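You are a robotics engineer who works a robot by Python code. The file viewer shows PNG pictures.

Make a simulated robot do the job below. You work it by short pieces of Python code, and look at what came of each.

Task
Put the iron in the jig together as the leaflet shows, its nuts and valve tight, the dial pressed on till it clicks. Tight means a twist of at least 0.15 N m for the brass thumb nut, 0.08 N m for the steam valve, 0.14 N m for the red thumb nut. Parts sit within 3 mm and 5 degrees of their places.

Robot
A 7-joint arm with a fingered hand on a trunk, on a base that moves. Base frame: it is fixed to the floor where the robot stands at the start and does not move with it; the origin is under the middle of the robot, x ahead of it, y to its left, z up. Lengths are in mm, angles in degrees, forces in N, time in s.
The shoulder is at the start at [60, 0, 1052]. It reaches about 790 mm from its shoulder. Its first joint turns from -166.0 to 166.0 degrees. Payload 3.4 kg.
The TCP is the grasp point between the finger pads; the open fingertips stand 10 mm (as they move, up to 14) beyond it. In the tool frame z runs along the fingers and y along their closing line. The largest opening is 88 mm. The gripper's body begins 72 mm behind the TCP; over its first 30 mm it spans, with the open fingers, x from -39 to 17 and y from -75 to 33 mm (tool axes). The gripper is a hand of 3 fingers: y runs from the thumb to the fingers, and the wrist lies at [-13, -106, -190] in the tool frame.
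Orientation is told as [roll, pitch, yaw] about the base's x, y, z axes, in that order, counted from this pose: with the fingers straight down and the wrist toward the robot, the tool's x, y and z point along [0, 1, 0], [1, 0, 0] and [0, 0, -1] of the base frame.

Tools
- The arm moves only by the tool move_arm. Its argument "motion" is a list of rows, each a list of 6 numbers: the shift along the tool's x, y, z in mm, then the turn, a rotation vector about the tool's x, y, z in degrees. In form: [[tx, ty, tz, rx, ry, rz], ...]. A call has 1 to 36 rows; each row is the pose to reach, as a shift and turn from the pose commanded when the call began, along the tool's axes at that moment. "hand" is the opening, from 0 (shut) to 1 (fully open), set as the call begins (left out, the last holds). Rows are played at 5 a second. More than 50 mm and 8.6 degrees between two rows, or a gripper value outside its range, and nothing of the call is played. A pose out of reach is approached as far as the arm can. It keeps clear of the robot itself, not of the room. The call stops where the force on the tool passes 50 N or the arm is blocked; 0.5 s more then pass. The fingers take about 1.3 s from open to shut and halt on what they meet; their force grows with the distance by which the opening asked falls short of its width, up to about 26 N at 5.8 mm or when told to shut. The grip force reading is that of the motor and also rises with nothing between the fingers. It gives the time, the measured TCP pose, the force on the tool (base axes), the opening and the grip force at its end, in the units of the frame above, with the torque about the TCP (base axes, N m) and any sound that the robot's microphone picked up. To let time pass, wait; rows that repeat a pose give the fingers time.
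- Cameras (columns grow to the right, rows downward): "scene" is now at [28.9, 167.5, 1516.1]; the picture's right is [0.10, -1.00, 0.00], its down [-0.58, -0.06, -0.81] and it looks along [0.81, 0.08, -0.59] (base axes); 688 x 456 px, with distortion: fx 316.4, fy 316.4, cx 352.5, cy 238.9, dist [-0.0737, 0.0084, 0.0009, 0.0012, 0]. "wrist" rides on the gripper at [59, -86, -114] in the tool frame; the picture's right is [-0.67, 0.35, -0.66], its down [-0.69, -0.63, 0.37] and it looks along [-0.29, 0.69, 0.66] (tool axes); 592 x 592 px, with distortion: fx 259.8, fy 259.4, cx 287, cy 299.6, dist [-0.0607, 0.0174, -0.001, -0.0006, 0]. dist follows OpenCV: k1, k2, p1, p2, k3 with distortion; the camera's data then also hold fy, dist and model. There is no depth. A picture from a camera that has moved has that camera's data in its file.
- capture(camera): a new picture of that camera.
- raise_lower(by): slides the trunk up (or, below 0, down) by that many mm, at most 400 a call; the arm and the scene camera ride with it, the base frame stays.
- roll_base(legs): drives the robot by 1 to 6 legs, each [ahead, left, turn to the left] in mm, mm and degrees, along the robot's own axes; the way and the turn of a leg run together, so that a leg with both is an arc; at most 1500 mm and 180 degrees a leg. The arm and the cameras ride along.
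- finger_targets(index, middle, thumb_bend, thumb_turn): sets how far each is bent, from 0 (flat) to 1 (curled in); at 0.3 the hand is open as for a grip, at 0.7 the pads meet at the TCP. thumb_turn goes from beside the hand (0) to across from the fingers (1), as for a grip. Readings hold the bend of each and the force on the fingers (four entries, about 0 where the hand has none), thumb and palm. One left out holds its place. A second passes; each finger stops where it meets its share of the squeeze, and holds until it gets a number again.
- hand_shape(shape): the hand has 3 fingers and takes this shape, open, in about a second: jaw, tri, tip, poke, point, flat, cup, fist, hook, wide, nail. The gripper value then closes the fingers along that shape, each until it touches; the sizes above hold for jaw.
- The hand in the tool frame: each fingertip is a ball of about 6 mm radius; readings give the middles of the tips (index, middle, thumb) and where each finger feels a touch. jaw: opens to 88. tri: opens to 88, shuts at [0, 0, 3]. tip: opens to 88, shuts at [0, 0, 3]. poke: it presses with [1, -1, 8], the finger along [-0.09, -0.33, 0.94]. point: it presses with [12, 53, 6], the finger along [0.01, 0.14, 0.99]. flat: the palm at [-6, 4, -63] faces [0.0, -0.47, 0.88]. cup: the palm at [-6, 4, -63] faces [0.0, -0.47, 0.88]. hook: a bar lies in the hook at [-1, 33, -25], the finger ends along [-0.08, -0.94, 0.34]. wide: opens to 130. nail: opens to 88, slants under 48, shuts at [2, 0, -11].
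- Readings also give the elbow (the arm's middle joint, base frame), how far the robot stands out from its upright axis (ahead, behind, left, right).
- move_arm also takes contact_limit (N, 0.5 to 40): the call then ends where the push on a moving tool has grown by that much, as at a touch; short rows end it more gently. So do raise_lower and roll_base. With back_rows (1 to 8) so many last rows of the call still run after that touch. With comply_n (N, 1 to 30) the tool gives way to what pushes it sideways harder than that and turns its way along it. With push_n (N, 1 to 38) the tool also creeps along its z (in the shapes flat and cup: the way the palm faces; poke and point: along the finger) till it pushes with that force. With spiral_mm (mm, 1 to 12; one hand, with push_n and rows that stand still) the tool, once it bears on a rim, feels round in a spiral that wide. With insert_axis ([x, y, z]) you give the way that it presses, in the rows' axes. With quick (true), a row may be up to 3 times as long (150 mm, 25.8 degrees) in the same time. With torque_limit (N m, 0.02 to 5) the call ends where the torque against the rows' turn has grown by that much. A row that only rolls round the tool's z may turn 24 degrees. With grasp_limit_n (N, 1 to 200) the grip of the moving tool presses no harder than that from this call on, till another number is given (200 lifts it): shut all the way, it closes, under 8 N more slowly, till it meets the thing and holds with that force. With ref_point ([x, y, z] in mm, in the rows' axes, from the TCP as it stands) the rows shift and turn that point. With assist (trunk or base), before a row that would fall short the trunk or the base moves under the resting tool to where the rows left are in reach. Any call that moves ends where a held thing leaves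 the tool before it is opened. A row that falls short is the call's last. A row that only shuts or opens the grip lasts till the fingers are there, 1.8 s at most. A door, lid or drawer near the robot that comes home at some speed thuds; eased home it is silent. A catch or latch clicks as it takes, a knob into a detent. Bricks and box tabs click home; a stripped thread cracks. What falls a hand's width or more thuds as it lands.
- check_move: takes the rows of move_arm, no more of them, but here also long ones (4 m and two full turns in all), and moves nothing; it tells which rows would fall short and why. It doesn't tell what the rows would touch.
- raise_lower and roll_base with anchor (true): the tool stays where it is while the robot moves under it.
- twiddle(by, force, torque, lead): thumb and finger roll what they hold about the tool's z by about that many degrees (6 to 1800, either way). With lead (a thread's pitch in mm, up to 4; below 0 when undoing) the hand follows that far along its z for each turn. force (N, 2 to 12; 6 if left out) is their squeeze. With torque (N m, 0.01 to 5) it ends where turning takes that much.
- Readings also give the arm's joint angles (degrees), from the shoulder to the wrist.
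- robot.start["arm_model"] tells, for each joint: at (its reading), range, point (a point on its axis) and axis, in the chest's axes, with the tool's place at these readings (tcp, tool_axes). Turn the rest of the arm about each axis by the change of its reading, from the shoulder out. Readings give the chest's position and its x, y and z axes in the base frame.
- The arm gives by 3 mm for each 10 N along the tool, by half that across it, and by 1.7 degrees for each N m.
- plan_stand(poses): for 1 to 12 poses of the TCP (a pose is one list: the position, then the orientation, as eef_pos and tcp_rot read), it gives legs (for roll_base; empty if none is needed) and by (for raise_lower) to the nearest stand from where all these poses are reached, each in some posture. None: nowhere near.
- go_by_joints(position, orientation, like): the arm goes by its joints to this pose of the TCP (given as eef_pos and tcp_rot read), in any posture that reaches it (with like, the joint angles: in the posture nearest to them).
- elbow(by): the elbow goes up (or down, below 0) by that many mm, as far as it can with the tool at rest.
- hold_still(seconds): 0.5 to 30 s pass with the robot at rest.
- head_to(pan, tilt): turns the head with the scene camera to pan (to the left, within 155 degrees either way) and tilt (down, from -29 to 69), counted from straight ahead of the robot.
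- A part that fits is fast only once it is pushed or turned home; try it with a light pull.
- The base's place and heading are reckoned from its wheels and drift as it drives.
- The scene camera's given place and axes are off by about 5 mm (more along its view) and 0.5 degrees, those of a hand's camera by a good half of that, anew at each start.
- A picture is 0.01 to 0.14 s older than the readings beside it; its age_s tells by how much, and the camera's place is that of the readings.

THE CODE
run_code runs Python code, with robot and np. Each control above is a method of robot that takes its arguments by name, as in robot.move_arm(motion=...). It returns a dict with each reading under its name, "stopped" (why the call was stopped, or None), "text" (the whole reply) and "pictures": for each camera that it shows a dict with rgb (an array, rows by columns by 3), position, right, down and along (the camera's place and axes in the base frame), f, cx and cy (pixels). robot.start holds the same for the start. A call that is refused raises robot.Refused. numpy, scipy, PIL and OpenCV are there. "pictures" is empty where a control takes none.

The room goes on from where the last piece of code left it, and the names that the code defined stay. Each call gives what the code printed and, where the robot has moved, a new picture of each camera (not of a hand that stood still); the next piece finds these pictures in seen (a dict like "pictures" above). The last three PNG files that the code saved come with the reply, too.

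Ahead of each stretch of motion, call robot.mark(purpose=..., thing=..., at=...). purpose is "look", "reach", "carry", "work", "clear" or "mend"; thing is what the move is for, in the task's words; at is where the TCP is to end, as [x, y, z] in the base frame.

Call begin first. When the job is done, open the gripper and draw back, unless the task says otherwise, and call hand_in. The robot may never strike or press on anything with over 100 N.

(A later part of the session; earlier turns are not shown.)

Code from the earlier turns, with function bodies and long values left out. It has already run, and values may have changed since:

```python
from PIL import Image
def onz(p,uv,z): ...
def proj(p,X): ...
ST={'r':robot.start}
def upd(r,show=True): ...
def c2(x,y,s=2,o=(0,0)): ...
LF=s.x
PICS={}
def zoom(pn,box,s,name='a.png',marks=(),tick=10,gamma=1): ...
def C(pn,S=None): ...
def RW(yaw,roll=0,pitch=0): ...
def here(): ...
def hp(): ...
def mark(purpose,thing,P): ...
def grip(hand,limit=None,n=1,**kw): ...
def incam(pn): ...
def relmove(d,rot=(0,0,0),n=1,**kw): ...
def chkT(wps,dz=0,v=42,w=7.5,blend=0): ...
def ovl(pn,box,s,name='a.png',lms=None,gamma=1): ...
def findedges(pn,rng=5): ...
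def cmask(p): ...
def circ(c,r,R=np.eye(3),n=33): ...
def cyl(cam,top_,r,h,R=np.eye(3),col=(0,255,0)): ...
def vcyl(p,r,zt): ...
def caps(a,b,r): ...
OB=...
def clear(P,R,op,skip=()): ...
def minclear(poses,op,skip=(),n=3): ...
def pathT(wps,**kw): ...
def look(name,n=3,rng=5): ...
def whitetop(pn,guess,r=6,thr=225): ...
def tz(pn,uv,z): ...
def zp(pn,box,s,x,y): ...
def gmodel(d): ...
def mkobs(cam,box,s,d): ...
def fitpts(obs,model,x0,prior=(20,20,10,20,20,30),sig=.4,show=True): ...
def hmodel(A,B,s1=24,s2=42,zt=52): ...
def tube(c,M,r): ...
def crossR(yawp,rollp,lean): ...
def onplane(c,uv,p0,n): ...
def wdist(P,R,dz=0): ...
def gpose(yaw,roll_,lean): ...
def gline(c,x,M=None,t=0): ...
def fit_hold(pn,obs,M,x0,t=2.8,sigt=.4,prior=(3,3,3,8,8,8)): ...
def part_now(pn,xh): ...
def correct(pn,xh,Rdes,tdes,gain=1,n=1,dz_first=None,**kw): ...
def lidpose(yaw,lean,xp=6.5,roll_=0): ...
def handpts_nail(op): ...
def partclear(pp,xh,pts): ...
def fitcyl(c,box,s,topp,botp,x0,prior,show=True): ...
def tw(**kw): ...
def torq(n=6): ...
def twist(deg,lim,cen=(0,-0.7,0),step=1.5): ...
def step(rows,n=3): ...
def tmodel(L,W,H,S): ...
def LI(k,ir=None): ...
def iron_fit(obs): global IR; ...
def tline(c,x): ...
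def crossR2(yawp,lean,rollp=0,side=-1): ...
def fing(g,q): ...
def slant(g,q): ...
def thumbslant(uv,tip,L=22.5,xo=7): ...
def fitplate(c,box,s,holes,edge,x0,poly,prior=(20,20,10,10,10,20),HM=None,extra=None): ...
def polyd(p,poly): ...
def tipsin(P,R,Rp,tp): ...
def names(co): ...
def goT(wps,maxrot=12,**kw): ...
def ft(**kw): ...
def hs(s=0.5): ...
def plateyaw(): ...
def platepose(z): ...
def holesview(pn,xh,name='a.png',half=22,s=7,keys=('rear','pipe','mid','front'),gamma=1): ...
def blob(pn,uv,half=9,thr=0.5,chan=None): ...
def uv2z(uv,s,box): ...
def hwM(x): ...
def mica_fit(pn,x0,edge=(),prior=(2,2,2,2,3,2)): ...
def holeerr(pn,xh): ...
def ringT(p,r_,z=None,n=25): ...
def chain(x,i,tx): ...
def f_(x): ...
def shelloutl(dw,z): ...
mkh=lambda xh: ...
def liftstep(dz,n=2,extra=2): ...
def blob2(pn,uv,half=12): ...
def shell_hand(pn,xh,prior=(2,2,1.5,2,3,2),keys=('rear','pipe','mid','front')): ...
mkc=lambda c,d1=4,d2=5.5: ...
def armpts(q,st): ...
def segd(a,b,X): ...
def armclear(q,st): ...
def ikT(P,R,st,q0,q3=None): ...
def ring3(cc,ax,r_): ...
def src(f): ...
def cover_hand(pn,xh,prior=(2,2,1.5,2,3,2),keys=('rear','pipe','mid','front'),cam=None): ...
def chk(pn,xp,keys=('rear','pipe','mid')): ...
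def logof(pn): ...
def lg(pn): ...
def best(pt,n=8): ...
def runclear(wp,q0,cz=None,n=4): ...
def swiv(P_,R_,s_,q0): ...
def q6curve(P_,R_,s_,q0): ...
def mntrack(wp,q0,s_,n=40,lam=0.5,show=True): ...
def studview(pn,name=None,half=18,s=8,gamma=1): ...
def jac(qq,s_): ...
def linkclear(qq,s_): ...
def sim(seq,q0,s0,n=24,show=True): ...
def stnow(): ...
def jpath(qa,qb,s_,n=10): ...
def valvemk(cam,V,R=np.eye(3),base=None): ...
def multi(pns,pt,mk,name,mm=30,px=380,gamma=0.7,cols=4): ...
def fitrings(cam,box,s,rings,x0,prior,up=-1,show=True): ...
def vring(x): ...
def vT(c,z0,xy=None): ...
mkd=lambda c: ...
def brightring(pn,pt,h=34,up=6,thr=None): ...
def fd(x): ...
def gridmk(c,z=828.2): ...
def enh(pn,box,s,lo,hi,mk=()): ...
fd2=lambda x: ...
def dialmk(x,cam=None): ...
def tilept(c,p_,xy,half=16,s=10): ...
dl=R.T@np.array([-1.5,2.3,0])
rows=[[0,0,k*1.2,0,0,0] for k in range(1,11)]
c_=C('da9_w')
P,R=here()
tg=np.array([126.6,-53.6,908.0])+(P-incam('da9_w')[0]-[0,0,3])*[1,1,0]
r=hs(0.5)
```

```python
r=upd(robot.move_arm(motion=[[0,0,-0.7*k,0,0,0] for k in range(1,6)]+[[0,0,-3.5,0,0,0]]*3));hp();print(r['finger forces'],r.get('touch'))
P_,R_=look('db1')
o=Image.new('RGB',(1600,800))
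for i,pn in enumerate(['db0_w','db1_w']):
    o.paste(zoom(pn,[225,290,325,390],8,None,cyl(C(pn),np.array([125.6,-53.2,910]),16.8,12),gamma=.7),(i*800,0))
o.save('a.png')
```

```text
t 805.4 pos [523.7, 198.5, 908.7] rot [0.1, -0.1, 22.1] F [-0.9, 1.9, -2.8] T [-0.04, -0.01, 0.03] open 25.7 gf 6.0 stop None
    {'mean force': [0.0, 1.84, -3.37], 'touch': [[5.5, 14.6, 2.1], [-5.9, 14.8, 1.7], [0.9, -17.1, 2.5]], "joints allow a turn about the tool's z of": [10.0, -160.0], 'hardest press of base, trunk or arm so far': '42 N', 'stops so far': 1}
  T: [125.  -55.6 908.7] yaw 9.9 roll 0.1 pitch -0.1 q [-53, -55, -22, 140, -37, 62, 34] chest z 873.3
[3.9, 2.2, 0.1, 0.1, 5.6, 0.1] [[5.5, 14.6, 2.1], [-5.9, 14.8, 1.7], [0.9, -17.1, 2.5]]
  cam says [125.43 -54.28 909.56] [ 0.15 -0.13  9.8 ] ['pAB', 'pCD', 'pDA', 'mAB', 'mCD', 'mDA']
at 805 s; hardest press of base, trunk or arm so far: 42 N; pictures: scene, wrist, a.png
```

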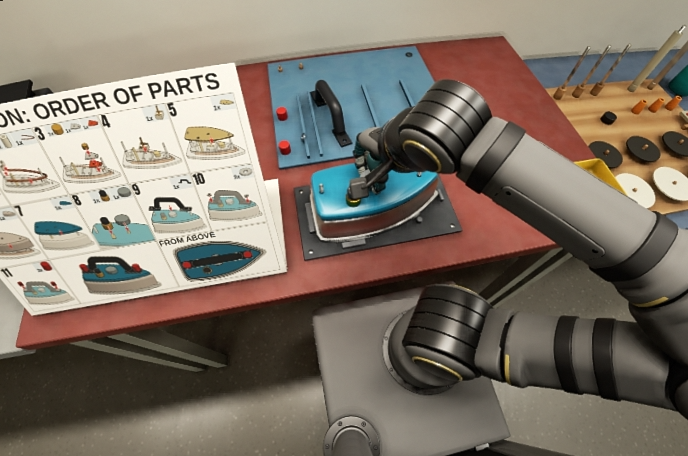

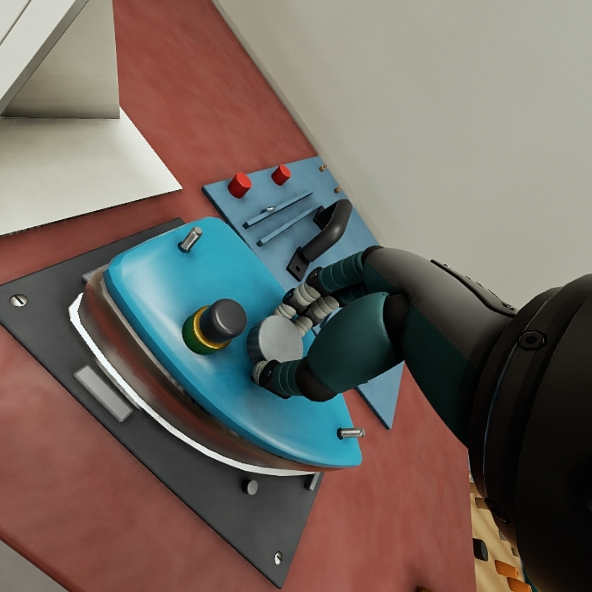

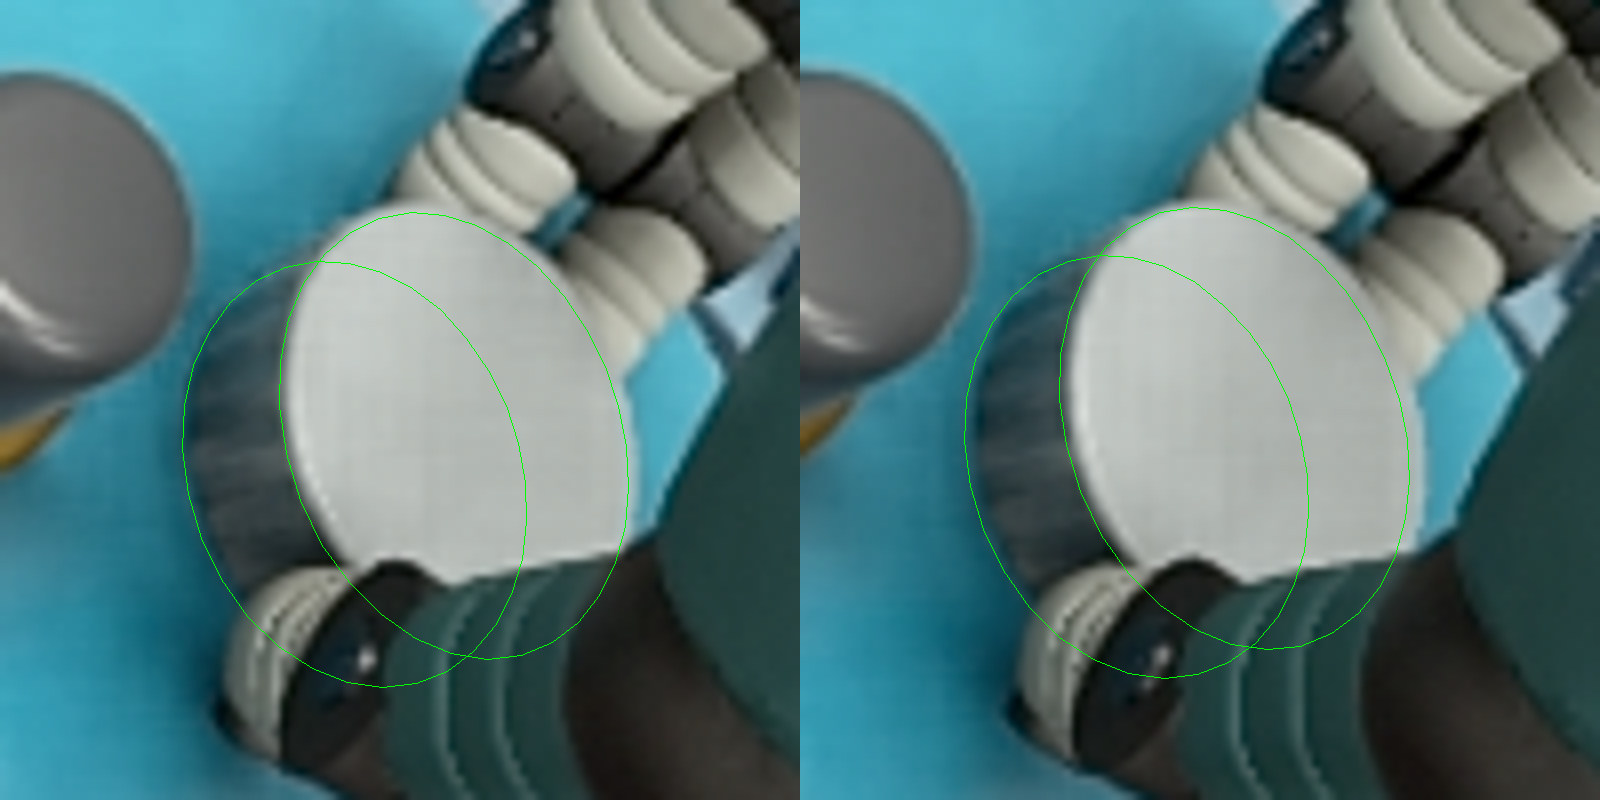

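```python
hA=np.array([288.4,-40.4,832.7]);hB=np.array([442.9,-4.6,832.7]);hC=(hA+hB)/2
good=[]
for pn in PICS:
    if not pn.endswith('_w'): continue
    try:
        c_=C(pn);ok=True
        for p_ in (hA,hB):
            d_=p_-np.array(c_['position']);uv=proj(c_,p_)[0];ok&=(d_@np.array(c_['along'])>0 and 10<uv[0]<580 and 10<uv[1]<580)
        if ok: good.append((round(np.linalg.norm(hC-np.array(c_['position']))),pn,np.round(c_['position']).astype(int).tolist()))
    except Exception as e: pass
for g_ in sorted(good,key=lambda x:x[0])[:40]: print(g_)
print(OB['handle'],OB['h2'],OB['h3'])
```

```text
(182, 'el13_w', [236, -72, 950])
(196, 'el14_w', [235, -73, 970])
(197, 'el15_w', [235, -73, 970])
(203, 'el19_w', [223, -105, 951])
(204, 'el18_w', [224, -103, 954])
(206, 'el7_w', [236, -112, 965])
(206, 'el8_w', [237, -114, 965])
(206, 'el9_w', [237, -114, 965])
(207, 'el2_w', [221, -105, 955])
(207, 'el3_w', [220, -105, 955])
(210, 'el5_w', [230, -113, 965])
(210, 'el20_w', [223, -104, 965])
(210, 'el21_w', [223, -104, 964])
(211, 'el6_w', [230, -112, 968])
(215, 'el17_w', [221, -106, 968])
(217, 'el10_w', [238, -113, 983])
(234, 'el4_w', [212, -109, 988])
(236, 'ga0_w', [269, -2, 1047])
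(236, 'g0_w', [269, -2, 1047])
(236, 'g1_w', [269, -2, 1047])
(260, 'el1_w', [208, -98, 1025])
(265, 'l0_w', [154, -41, 991])
(271, 'el16_w', [196, -102, 1029])
(292, 'va0_w', [239, 15, 1093])
(293, 'va1_w', [239, 18, 1094])
(295, 'l5_w', [101, -63, 955])
(313, 'n1_w', [148, -59, 1054])
(323, 'ma13_w', [151, -7, 1073])
(328, 'n13_w', [74, -2, 981])
(342, 'n21_w', [55, -14, 978])
(343, 'n0_w', [107, -62, 1054])
(345, 'el22_w', [188, -255, 1015])
(346, 'l11_w', [35, -10, 934])
(346, 'n16_w', [51, -18, 978])
(348, 'l10_w', [36, -9, 944])
(349, 'g11_w', [31, -12, 929])
(350, 'l7_w', [33, -4, 940])
(350, 'l9_w', [35, -9, 949])
(351, 'l8_w', [34, -10, 949])
(352, 'g10_w', [32, -12, 941])
('s', array([329.29, -30.9 , 884.72]), array([401.98, -14.07, 884.72]), 11.5) ('s', array([311.75, -34.96, 832.72]), array([329.29, -30.9 , 884.72]), 11.5) ('s', array([401.98, -14.07, 884.72]), array([419.51, -10.01, 832.72]), 11.5)
at 805 s; hardest press of base, trunk or arm so far: 42 N; pictures: none, as the robot has not moved
```

```python
def hframe(hA,hB):
    c=(hA+hB)/2;e=(hB-hA)/np.linalg.norm(hB-hA);z=np.array([0,0,1.]);n=np.cross(z,e);return np.c_[e,n,np.cross(e,n)],c
HL=79.3
def handlemk(cam,Rh,th,hr=4,fw=11.5,fe=11,fi=38,bz=51.5,bx_=37,br=11):
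    W=lambda p:np.atleast_2d(p)@Rh.T+th;mk=[]
    for s in (-1,1):
        mk.append((proj(cam,W(circ([s*HL,0,0],hr))),(255,0,0),'l'))
        mk.append((proj(cam,W([[s*(HL+fe),fw,0],[s*(HL+fe),-fw,0],[s*(HL-fi),-fw,0],[s*(HL-fi),fw,0],[s*(HL+fe),fw,0]])),(0,255,0),'l'))
    mk.append((proj(cam,W([[-55,0,0],[-bx_,0,bz],[bx_,0,bz],[55,0,0]])),(255,255,0),'l'))
    cp=Rh.T@(np.array(cam['position'])-th)
    v=np.array([0,cp[1],cp[2]-bz]);d=np.linalg.norm(v);v/=d;n=np.array([0,-v[2],v[1]]);a=br/d
    for s in (-1,1):
        o=np.array([0,0,bz])+br*(a*v+s*np.sqrt(1-a*a)*n);mk.append((proj(cam,W([o+[x,0,0] for x in np.linspace(-bx_,bx_,9)])),(0,255,255),'l'))
    return mk
RH0,tH0=hframe(hA,hB)
multi(['el13_w','ga0_w','va0_w','da3_w','el19_w','cw30_w'],hC+[0,0,25],lambda c:handlemk(c,RH0,tH0),'a.png',mm=85,px=640,gamma=.5,cols=3)
```

```text
[('el13_w', [-70, -29, 234, 275], 2), ('ga0_w', [99, 309, 335, 545], 2), ('va0_w', [106, 236, 294, 424], 3), ('da3_w', [244, 173, 374, 303], 4), ('el19_w', [-5, -63, 261, 203], 2), ('cw30_w', [348, 491, 548, 691], 3)]
at 805 s; hardest press of base, trunk or arm so far: 42 N; pictures: a.png
```

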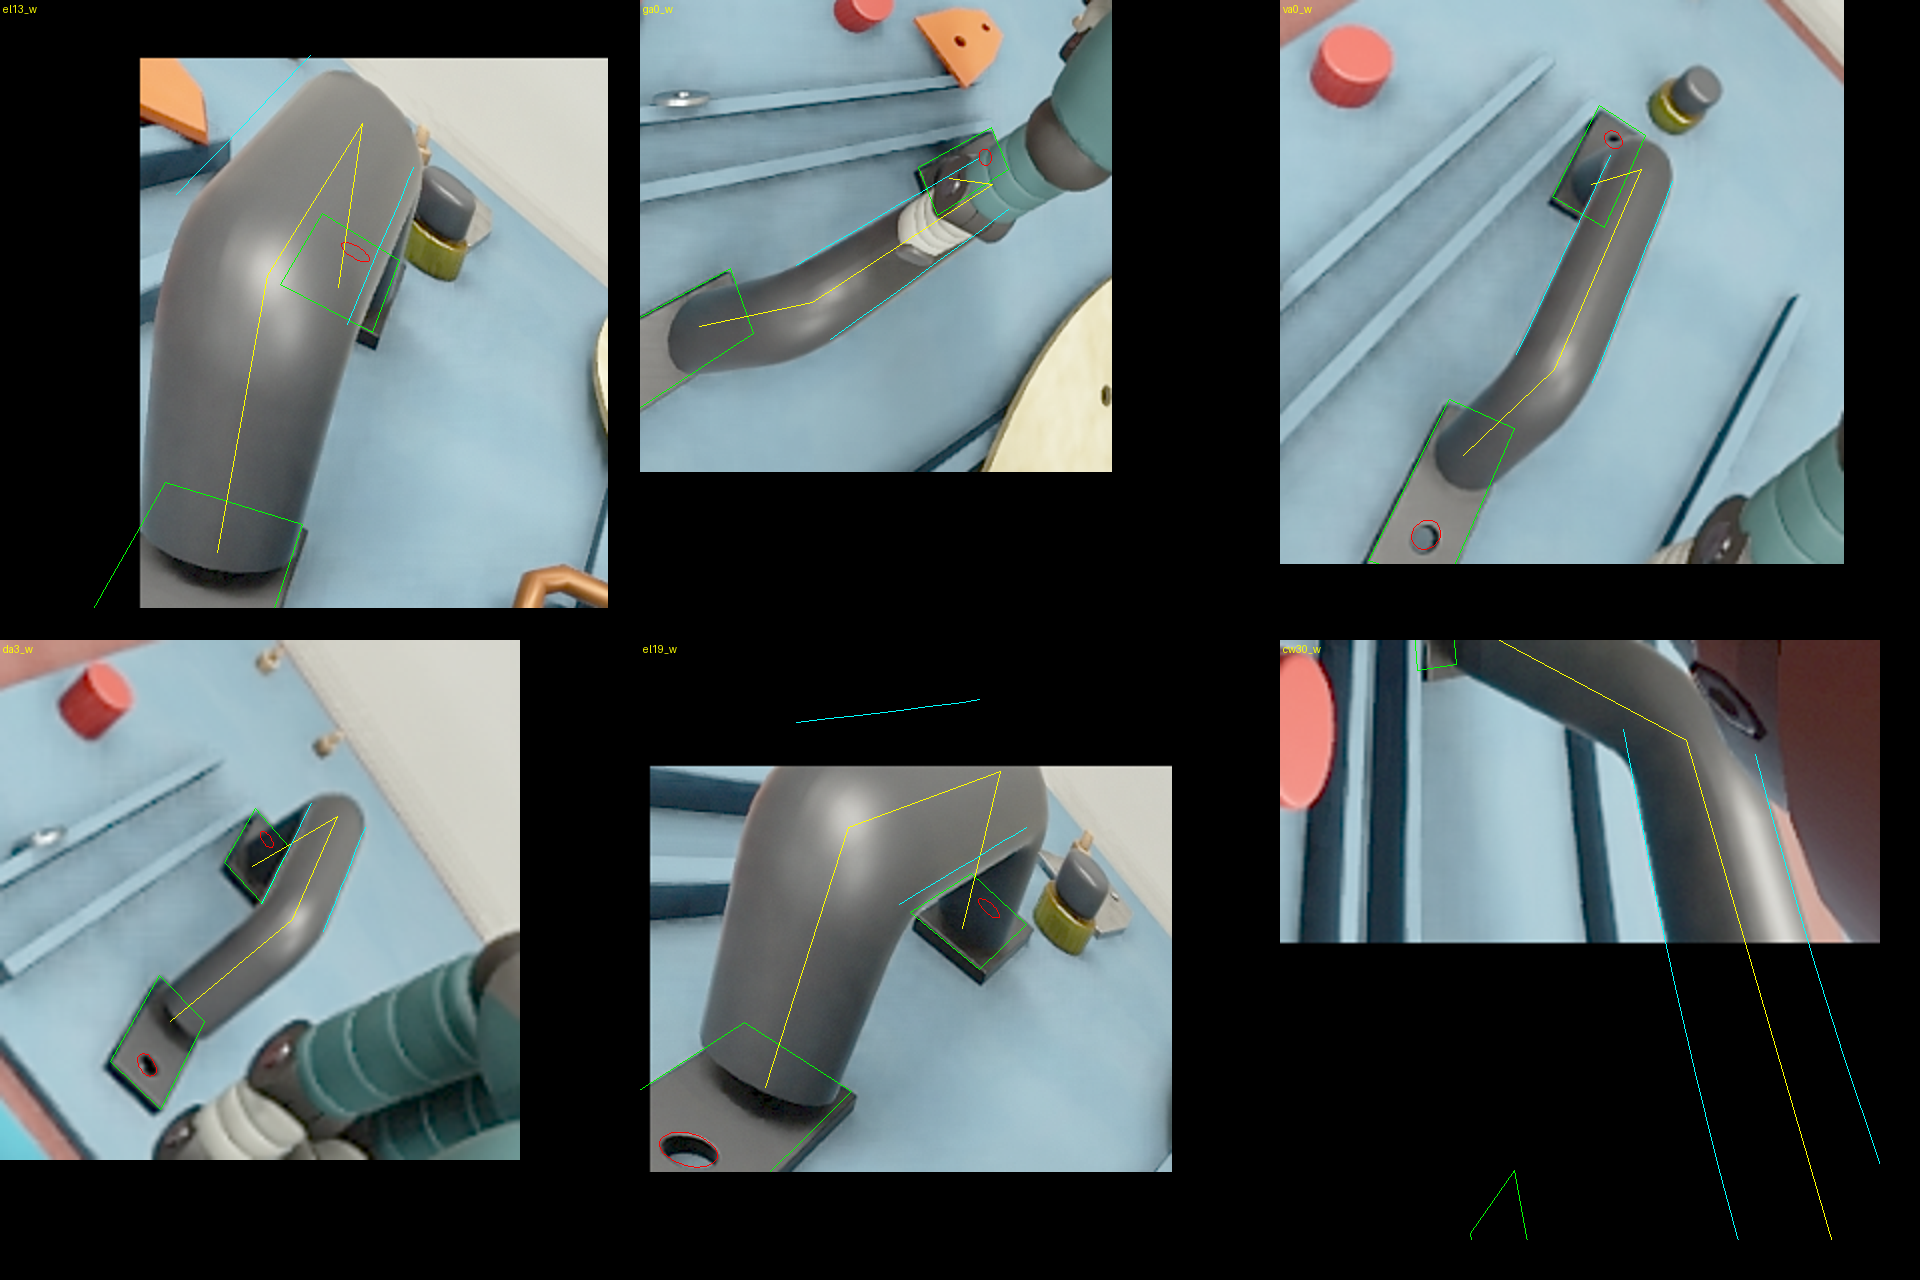

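```python
q_=np.array(ST['r']['joint angles']);s_=stnow();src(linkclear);print(LF)
for yw in (-77,103):
    print(yw)
    seq=[((126,-54,940),RW(10,0,0)),((250,-50,960),RW((10+yw)/2,0,0)),((366,-22,925),RW(yw,0,0)),((366,-22,885),None),((366,-22,960),None),((250,-45,1000),RW(yw/2,0,0)),((126,-54,990),RW(0.8,0,0)),((126,-54,955),None)]
    qq=sim(seq,q_,s_)
    print(chkT([(p_,RW(10,0,0) if i==0 else R_) for i,(p_,R_) in enumerate(seq[:3])]+[((366,-22,885),RW(yw,0,0))]))
```

```text
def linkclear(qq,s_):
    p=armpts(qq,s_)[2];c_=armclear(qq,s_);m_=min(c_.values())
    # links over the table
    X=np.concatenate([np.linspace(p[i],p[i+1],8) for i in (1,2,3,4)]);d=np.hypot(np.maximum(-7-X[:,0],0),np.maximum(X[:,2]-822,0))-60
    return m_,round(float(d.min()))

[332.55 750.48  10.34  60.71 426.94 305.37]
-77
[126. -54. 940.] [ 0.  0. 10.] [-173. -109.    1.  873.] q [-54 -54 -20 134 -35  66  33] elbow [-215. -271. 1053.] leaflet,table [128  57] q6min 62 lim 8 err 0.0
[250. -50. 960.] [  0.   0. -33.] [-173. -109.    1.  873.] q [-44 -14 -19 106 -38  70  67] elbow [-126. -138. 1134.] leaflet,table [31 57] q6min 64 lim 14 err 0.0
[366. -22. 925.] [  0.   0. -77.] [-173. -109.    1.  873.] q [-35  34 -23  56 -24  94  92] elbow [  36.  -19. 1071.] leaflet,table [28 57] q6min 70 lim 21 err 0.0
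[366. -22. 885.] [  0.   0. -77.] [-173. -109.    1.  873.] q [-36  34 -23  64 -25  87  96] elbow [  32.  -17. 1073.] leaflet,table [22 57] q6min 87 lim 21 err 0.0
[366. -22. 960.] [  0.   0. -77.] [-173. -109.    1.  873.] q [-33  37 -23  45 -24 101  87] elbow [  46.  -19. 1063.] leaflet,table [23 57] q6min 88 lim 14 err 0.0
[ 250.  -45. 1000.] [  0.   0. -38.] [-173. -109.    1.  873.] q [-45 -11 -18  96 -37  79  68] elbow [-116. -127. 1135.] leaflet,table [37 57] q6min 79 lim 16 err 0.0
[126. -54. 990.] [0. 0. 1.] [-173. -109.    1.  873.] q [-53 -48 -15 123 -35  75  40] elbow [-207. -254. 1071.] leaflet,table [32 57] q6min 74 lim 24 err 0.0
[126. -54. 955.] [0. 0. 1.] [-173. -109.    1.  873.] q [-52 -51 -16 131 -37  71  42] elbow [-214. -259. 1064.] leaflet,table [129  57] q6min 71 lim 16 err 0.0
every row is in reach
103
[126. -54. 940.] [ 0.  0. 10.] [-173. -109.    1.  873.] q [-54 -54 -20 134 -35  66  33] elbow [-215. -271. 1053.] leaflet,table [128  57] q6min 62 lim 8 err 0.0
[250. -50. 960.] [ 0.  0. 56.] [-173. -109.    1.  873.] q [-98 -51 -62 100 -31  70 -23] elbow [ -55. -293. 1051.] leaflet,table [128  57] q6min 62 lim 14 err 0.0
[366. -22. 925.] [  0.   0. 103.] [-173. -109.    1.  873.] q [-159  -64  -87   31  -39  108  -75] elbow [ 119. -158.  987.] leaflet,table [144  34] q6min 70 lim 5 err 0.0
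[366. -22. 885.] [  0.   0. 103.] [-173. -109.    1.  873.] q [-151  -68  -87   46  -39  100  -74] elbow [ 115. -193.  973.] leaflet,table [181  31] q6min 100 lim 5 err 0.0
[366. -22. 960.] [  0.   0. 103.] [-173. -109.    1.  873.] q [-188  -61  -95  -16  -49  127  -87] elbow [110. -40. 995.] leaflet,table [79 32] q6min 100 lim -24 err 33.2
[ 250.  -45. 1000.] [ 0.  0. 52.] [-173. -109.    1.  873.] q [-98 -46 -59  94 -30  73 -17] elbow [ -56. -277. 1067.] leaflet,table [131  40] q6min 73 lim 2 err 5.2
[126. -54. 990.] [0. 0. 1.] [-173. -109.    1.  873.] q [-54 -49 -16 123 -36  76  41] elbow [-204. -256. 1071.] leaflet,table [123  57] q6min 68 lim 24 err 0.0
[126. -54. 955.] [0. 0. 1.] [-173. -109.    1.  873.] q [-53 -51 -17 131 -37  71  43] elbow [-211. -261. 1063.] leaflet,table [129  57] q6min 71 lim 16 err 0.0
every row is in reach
at 805 s; hardest press of base, trunk or arm so far: 42 N; pictures: scene, wrist
```

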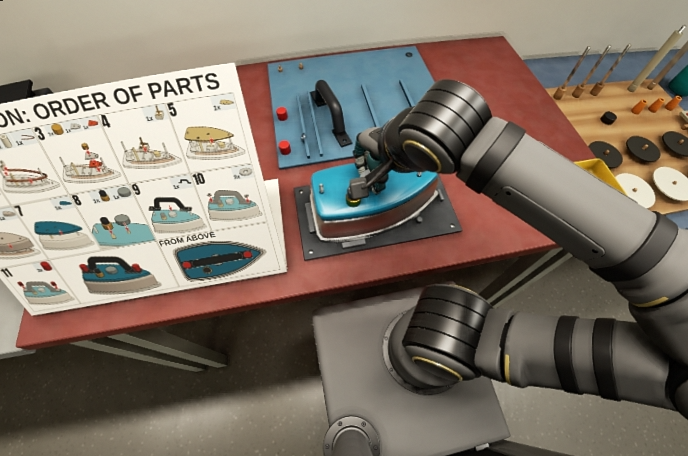

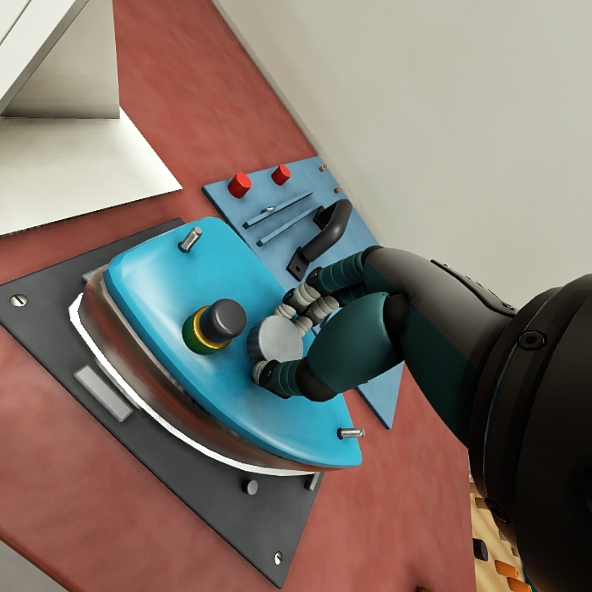

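```python
q_=np.array(ST['r']['joint angles']);s_=stnow()
seq=[((126,-54,932),RW(10,0,0)),((150,-62,945),RW(6,0,0)),((270,-80,950),RW(-35,0,0)),((355,-40,930),RW(-72,0,0)),((366,-24,914),RW(-77,0,0))]
sim(seq,q_,s_)
mark('clear','dial',(126,-54,932))
r=grip(0.48,n=1)
OB['dial']=('c',np.array([125.6,-53.4]),17,910)
mark('reach','handle',(366,-24,914))
r=goT(seq,maxrot=95,v=34,w=7,blend=0.6,extra=1)
P_,R_=look('ha0')
c_=C('ha0_w');zoom('ha0_w',[60,150,460,550],3,'a.png',handlemk(c_,RH0,tH0),gamma=.6)
```

```text
[126. -54. 932.] [ 0.  0. 10.] [-173. -109.    1.  873.] q [-53 -54 -20 135 -36  65  33] elbow [-216. -272. 1051.] leaflet,table [128  57] q6min 62 lim 7 err 0.0
[150. -62. 945.] [0. 0. 6.] [-173. -109.    1.  873.] q [-53 -49 -23 130 -37  65  34] elbow [-206. -258. 1068.] leaflet,table [124  57] q6min 65 lim 12 err 0.0
[270. -80. 950.] [  0.   0. -35.] [-173. -109.    1.  873.] q [-45 -12 -26 106 -38  66  64] elbow [-118. -136. 1135.] leaflet,table [59 57] q6min 62 lim 18 err 0.0
[355. -40. 930.] [  0.   0. -72.] [-173. -109.    1.  873.] q [-39  27 -28  66 -25  87  88] elbow [  11.  -28. 1091.] leaflet,table [42 57] q6min 66 lim 28 err 0.0
[366. -24. 914.] [  0.   0. -77.] [-173. -109.    1.  873.] q [-38  34 -28  59 -22  91  92] elbow [  32.  -14. 1071.] leaflet,table [24 57] q6min 87 lim 24 err 0.0
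t 807.0 pos [523.9, 198.6, 908.6] rot [0.1, -0.1, 22.1] F [0.2, -0.4, 0.3] T [0.02, 0.03, 0.02] open 40.5 gf 0.1 stop None
    {'mean force': [-0.18, 0.33, -0.88], "joints allow a turn about the tool's z of": [10.0, -160.0], 'hardest press of base, trunk or arm so far': '42 N', 'stops so far': 1}
  tips [[8.1, 27.5, 2.8], [-7.0, 26.8, 4.3], [0.5, -27.5, 3.2]] ff [0.0, 0.1, 0.1, 0.0, 0.0, 0.0]
t 811.0 pos [753.0, 282.4, 916.1] rot [-0.1, -0.1, -64.8] F [0.2, 0.9, 0.0] T [0.02, -0.02, 0.0] open 40.3 gf 0.0 stop None
    {"joints allow a turn about the tool's z of": [20.0, -180.0], 'hardest press of base, trunk or arm so far': '42 N', 'stops so far': 1}
  T: [366.9 -22.1 916.1] yaw -77.0 roll -0.1 pitch -0.1 q [-36, 36, -26, 56, -22, 93, 91] chest z 872.0
  cam says [366.81 -21.45 916.77] [ -0.09  -0.19 -77.09] ['pBC', 'pCD', 'mBC', 'mCD', 'mDA']
at 811 s; hardest press of base, trunk or arm so far: 42 N; pictures: scene, wrist, a.png
```

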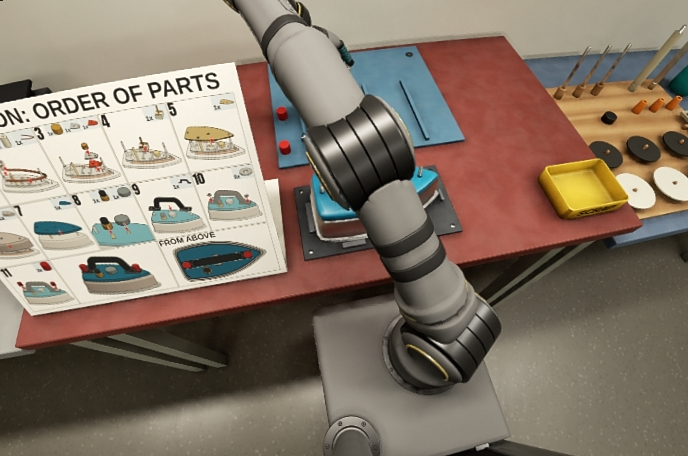

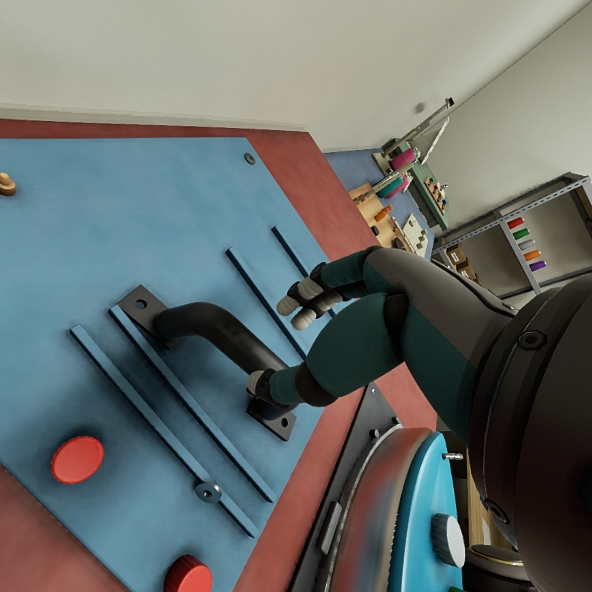

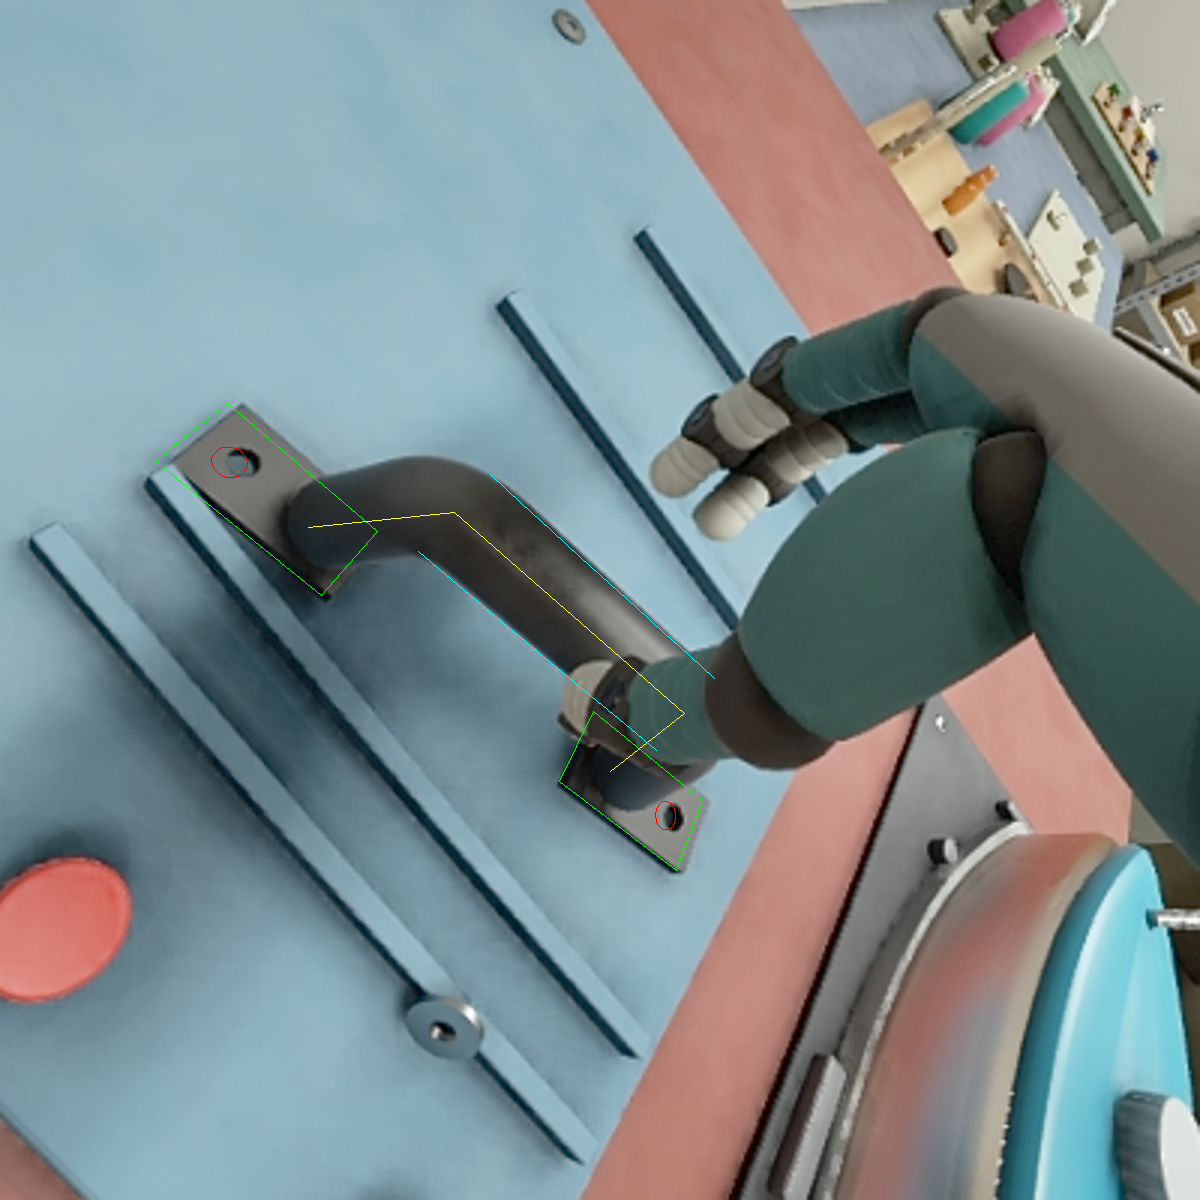

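```python
c_=C('ha0_w')
o=Image.new('RGB',(1900,700))
bA=[255,395,305,445];bB=[110,275,180,345]
o.paste(zoom('ha0_w',bA,12,None,[],gamma=.6),(0,0));o.paste(zoom('ha0_w',bB,10,None,[],gamma=.6),(600,0))
o.paste(zoom('ha0_w',[410,495,490,585],7,None,cyl(c_,np.array([125.6,-53.4,910]),16.8,13),gamma=.7),(1310,0))
o.save('a.png')
```

```text
at 811 s; hardest press of base, trunk or arm so far: 42 N; pictures: a.png
```

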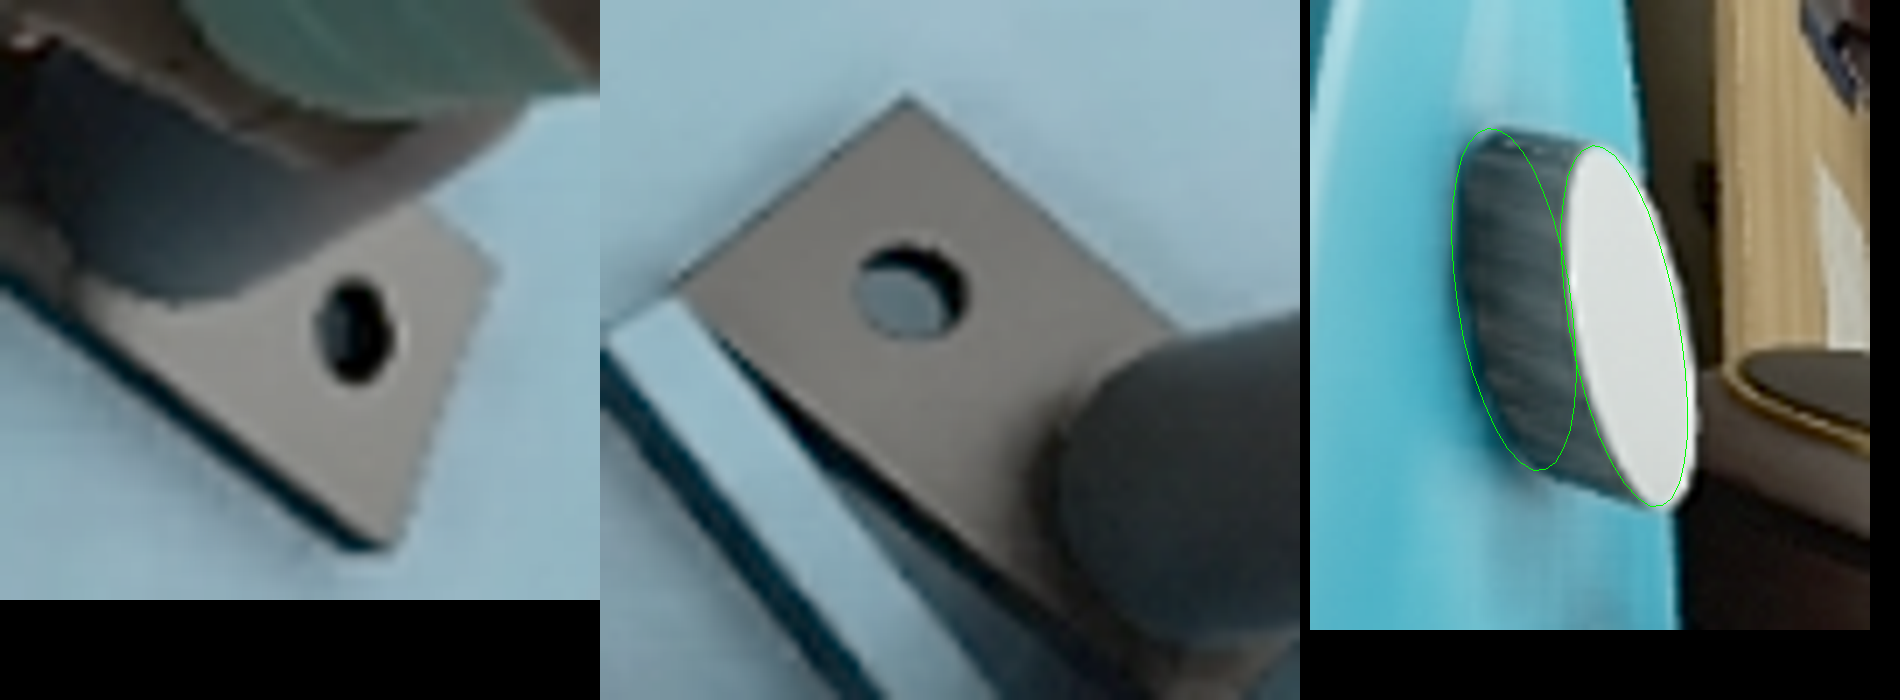

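```python
pA=onz(c_,c2(355,331,12,bA),832.7);pB=onz(c_,c2(311,292,10,bB),832.7);print(pA,pB,np.linalg.norm(pA-pB))
RH1,tH1=hframe(pA,pB)
for nm,uv in dict(a1=c2(500,268,12,bA),a2=c2(397,545,12,bA),b1=c2(308,92,10,bB),b2=c2(68,290,10,bB)).items(): print(nm,(RH1.T@(onz(c_,uv,832.7)-tH1)).round(1))
print(tH1,np.degrees(np.arctan2(RH1[1,0],RH1[0,0])),np.linalg.norm(LI('rs:stud')-LI('fs:stud')))
zoom('ha0_w',[90,260,330,460],5,'a.png',handlemk(c_,RH1,tH1,fw=12,fe=12),gamma=.6)
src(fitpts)
```

```text
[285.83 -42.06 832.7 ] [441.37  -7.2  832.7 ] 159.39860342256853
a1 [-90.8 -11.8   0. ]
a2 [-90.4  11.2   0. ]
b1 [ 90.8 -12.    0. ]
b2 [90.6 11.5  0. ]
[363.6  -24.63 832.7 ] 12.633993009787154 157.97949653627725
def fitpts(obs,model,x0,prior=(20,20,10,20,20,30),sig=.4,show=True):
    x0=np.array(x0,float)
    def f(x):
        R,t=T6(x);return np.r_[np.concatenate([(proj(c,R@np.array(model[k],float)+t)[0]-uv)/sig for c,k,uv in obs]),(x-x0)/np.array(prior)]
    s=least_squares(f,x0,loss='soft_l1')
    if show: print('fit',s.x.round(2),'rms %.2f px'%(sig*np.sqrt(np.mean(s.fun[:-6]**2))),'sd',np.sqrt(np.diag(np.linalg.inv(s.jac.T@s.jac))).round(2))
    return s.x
at 811 s; hardest press of base, trunk or arm so far: 42 N; pictures: a.png
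```

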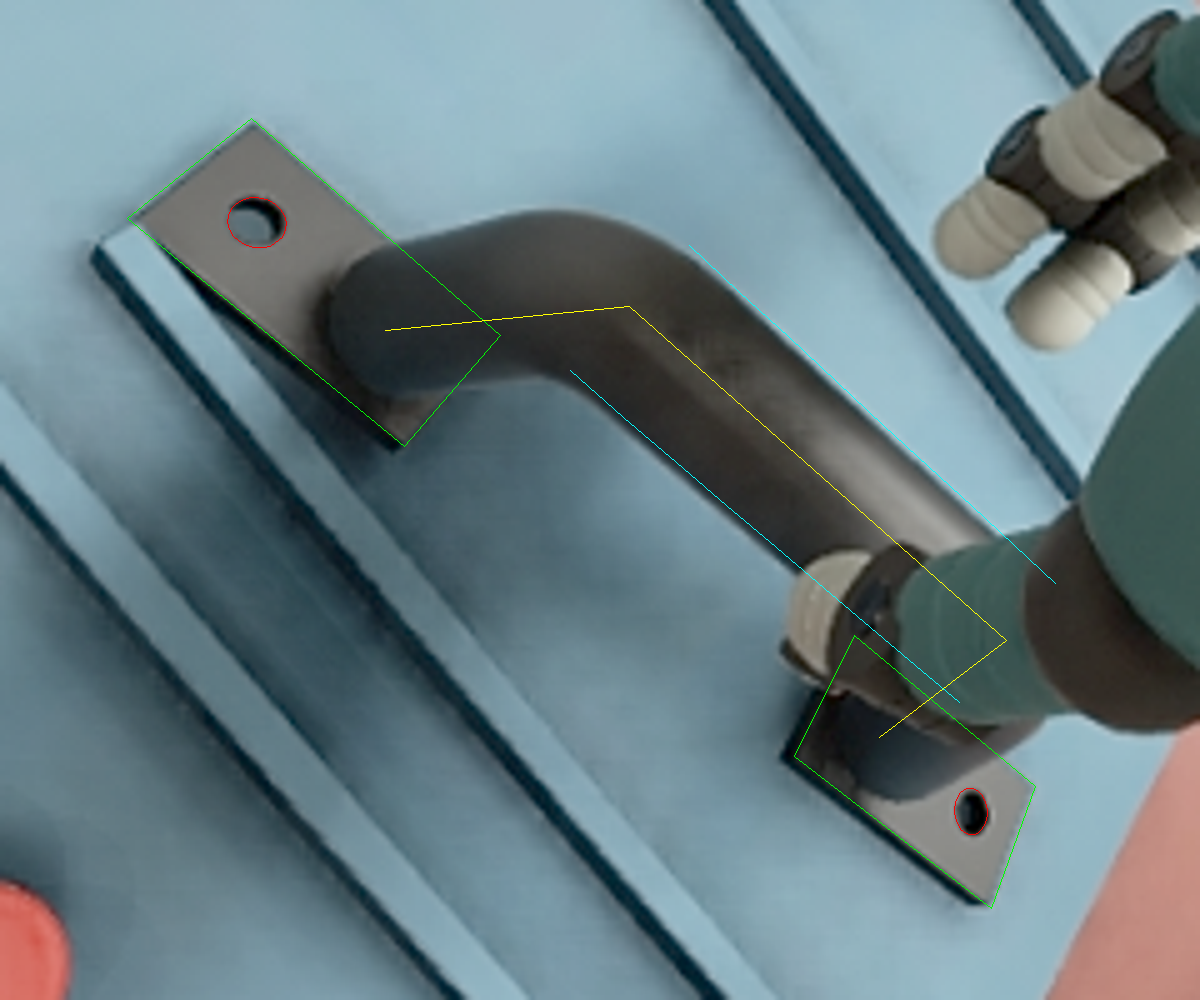

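```python
zf=834.3;pA=onz(c_,c2(355,331,12,bA),zf);pB=onz(c_,c2(311,292,10,bB),zf);print(np.linalg.norm(pA-pB));RH1,tH1=hframe(pA,pB);HL=79.0
Rg=RW(-77.4,0,0);Pg=tH1+Rg@np.array([0.2,1.0,0]);Pg[2]=885.3
Pc_,Rc_=incam('ha0_w');P,R=here();off=P-Pc_;print(Pg,off)
mark('reach','handle',Pg)
r=goT([(Pg+off+[0,0,16],Rg),(Pg+off,Rg)],v=10,extra=1,contact_limit=4)
print(r['stopped'],r['fingertips'],r['finger forces'])
P_,R_=look('ha1');print('bar in tool',R_.T@(tH1+[0,0,50.3]-P_))
c_=C('ha1_w');zoom('ha1_w',[90,230,350,470],5,'a.png',handlemk(c_,RH1,tH1,fw=11.6,fe=11,bz=50.3),gamma=.6)
```

```text
158.1106448862918
[364.35 -24.73 885.3 ] [ 0.09 -0.65 -0.67]
t 812.9 pos [749.1, 278.6, 884.0] rot [-0.1, -0.2, -64.8] F [-0.1, 0.3, -0.4] T [0.0, 0.0, -0.01] open 40.3 gf 0.0 stop None
    {"joints allow a turn about the tool's z of": [30.0, -190.0], 'hardest press of base, trunk or arm so far': '42 N', 'stops so far': 1}
  T: [362.3 -25.  884. ] yaw -77.0 roll -0.1 pitch -0.2 q [-38, 34, -26, 65, -23, 87, 95] chest z 872.0
None [[8.1, 27.5, 2.8], [-7.0, 26.8, 4.3], [0.2, -28.2, 2.9]] [0.0, 0.0, 0.0, 0.0, 0.0, 0.1]
  cam says [363.03 -24.83 885.3 ] [ -0.13  -0.26 -77.04] ['pBC', 'pCD', 'mBC', 'mCD', 'mDA']
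bar in tool [ 1.12 -0.81  0.69]
at 813 s; hardest press of base, trunk or arm so far: 42 N; pictures: scene, wrist, a.png
```

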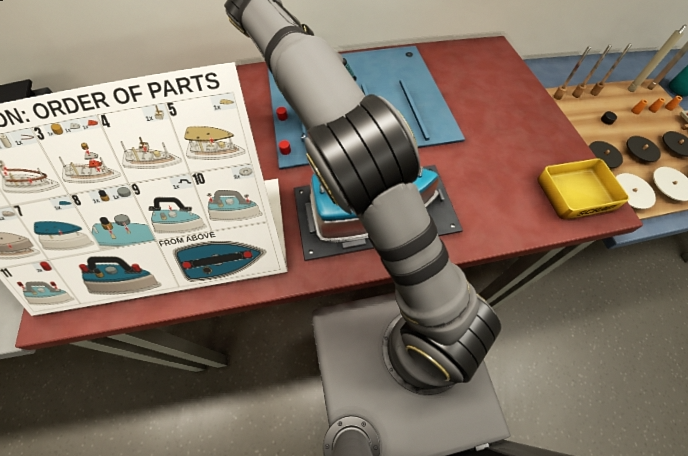

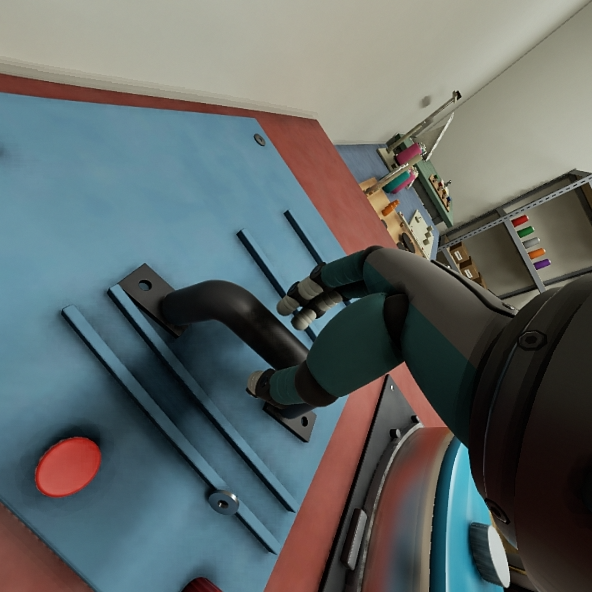

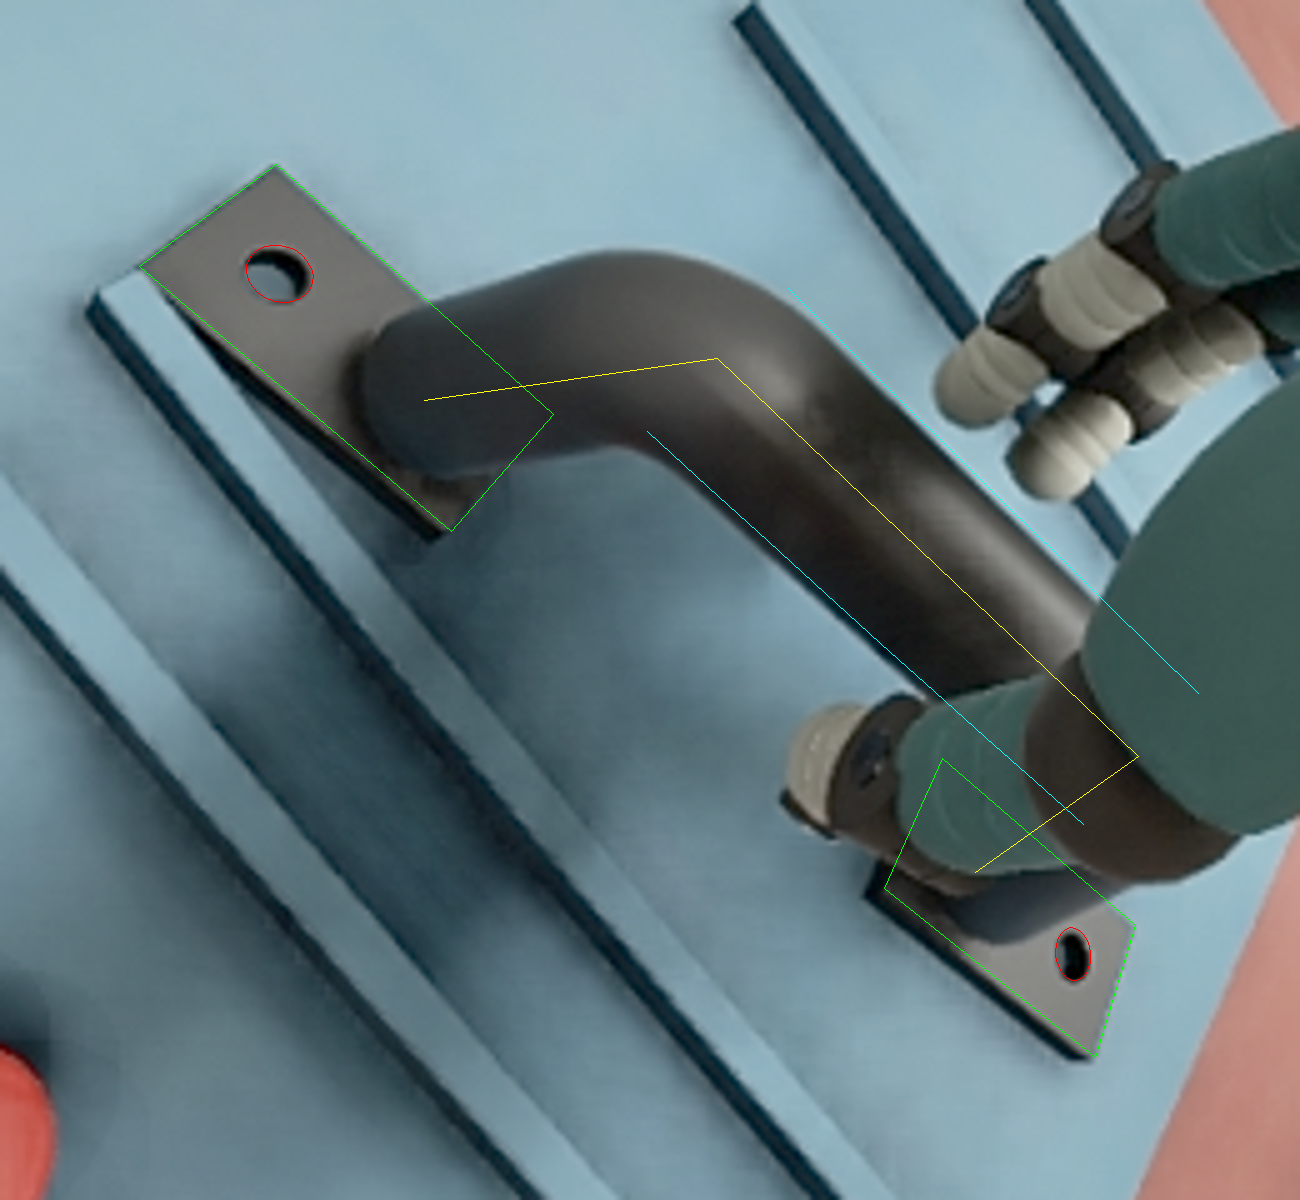

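```python
r=relmove([0.4,0,-2.0],n=2,extra=1)
r=grip(0,limit=14,n=3);print(r.get('touch'))
r=hs(0.5);print(r.get('touch'))
P_,R_=look('ha2');print('bar in tool',R_.T@(tH1+[0,0,48.5]-P_))
c_=C('ha2_w');zoom('ha2_w',[90,230,350,470],5,'a.png',handlemk(c_,RH1,tH1,fw=11.6,fe=11,bz=48.5),gamma=.6)
```

```text
t 813.7 pos [750.5, 277.5, 883.4] rot [-0.1, -0.1, -64.8] F [-0.3, 0.4, -0.1] T [-0.01, 0.02, -0.02] open 40.3 gf 0.1 stop None
    {"joints allow a turn about the tool's z of": [30.0, -190.0], 'hardest press of base, trunk or arm so far': '42 N', 'stops so far': 1}
  T: [363.4 -26.4 883.4] yaw -77.0 roll -0.1 pitch -0.1 q [-38, 34, -26, 65, -23, 86, 95] chest z 872.0
t 815.5 pos [750.5, 277.4, 883.0] rot [-0.1, -0.1, -64.8] F [-0.2, 0.2, -0.2] T [-0.03, 0.01, 0.0] open 15.4 gf 13.7 stop None
    {'mean force': [0.06, 0.01, -0.12], 'touch': [[7.9, 9.1, 2.5], [-8.3, 9.0, 2.0], [-0.1, -13.3, 1.7]], "joints allow a turn about the tool's z of": [30.0, -190.0], 'hardest press of base, trunk or arm so far': '42 N', 'stops so far': 1}
  tips [[7.8, 11.6, 4.1], [-8.2, 12.9, 3.7], [-1.1, -17.0, 1.4]] ff [8.1, 6.1, 0.0, 0.1, 14.1, 0.0]
[[7.9, 9.1, 2.5], [-8.3, 9.0, 2.0], [-0.1, -13.3, 1.7]]
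t 816.0 pos [750.5, 277.4, 883.1] rot [-0.1, -0.2, -64.8] F [-0.5, 0.3, 0.5] T [-0.02, -0.02, -0.02] open 14.9 gf 14.1 stop None
    {'mean force': [-0.05, 0.0, 0.28], 'touch': [[8.0, 8.6, 3.2], [-7.9, 8.4, 1.3], [-0.5, -12.2, 2.0]], 'hardest press of base, trunk or arm so far': '42 N', 'stops so far': 1}
   [[7.8, 11.6, 4.1], [-8.2, 12.9, 3.7], [-1.1, -17.0, 1.4]] [0.63, 0.64, 0.61, 1.0] [8.1, 6.0, 0.1, 0.0, 14.1, 0.1]
[[8.0, 8.6, 3.2], [-7.9, 8.4, 1.3], [-0.5, -12.2, 2.0]]
  cam says [363.64 -25.05 882.97] [ -0.13  -0.21 -77.14] ['pBC', 'pCD', 'mBC', 'mCD', 'mDA']
bar in tool [ 0.57 -1.16  0.16]
at 816 s; hardest press of base, trunk or arm so far: 42 N; pictures: scene, wrist, a.png
```

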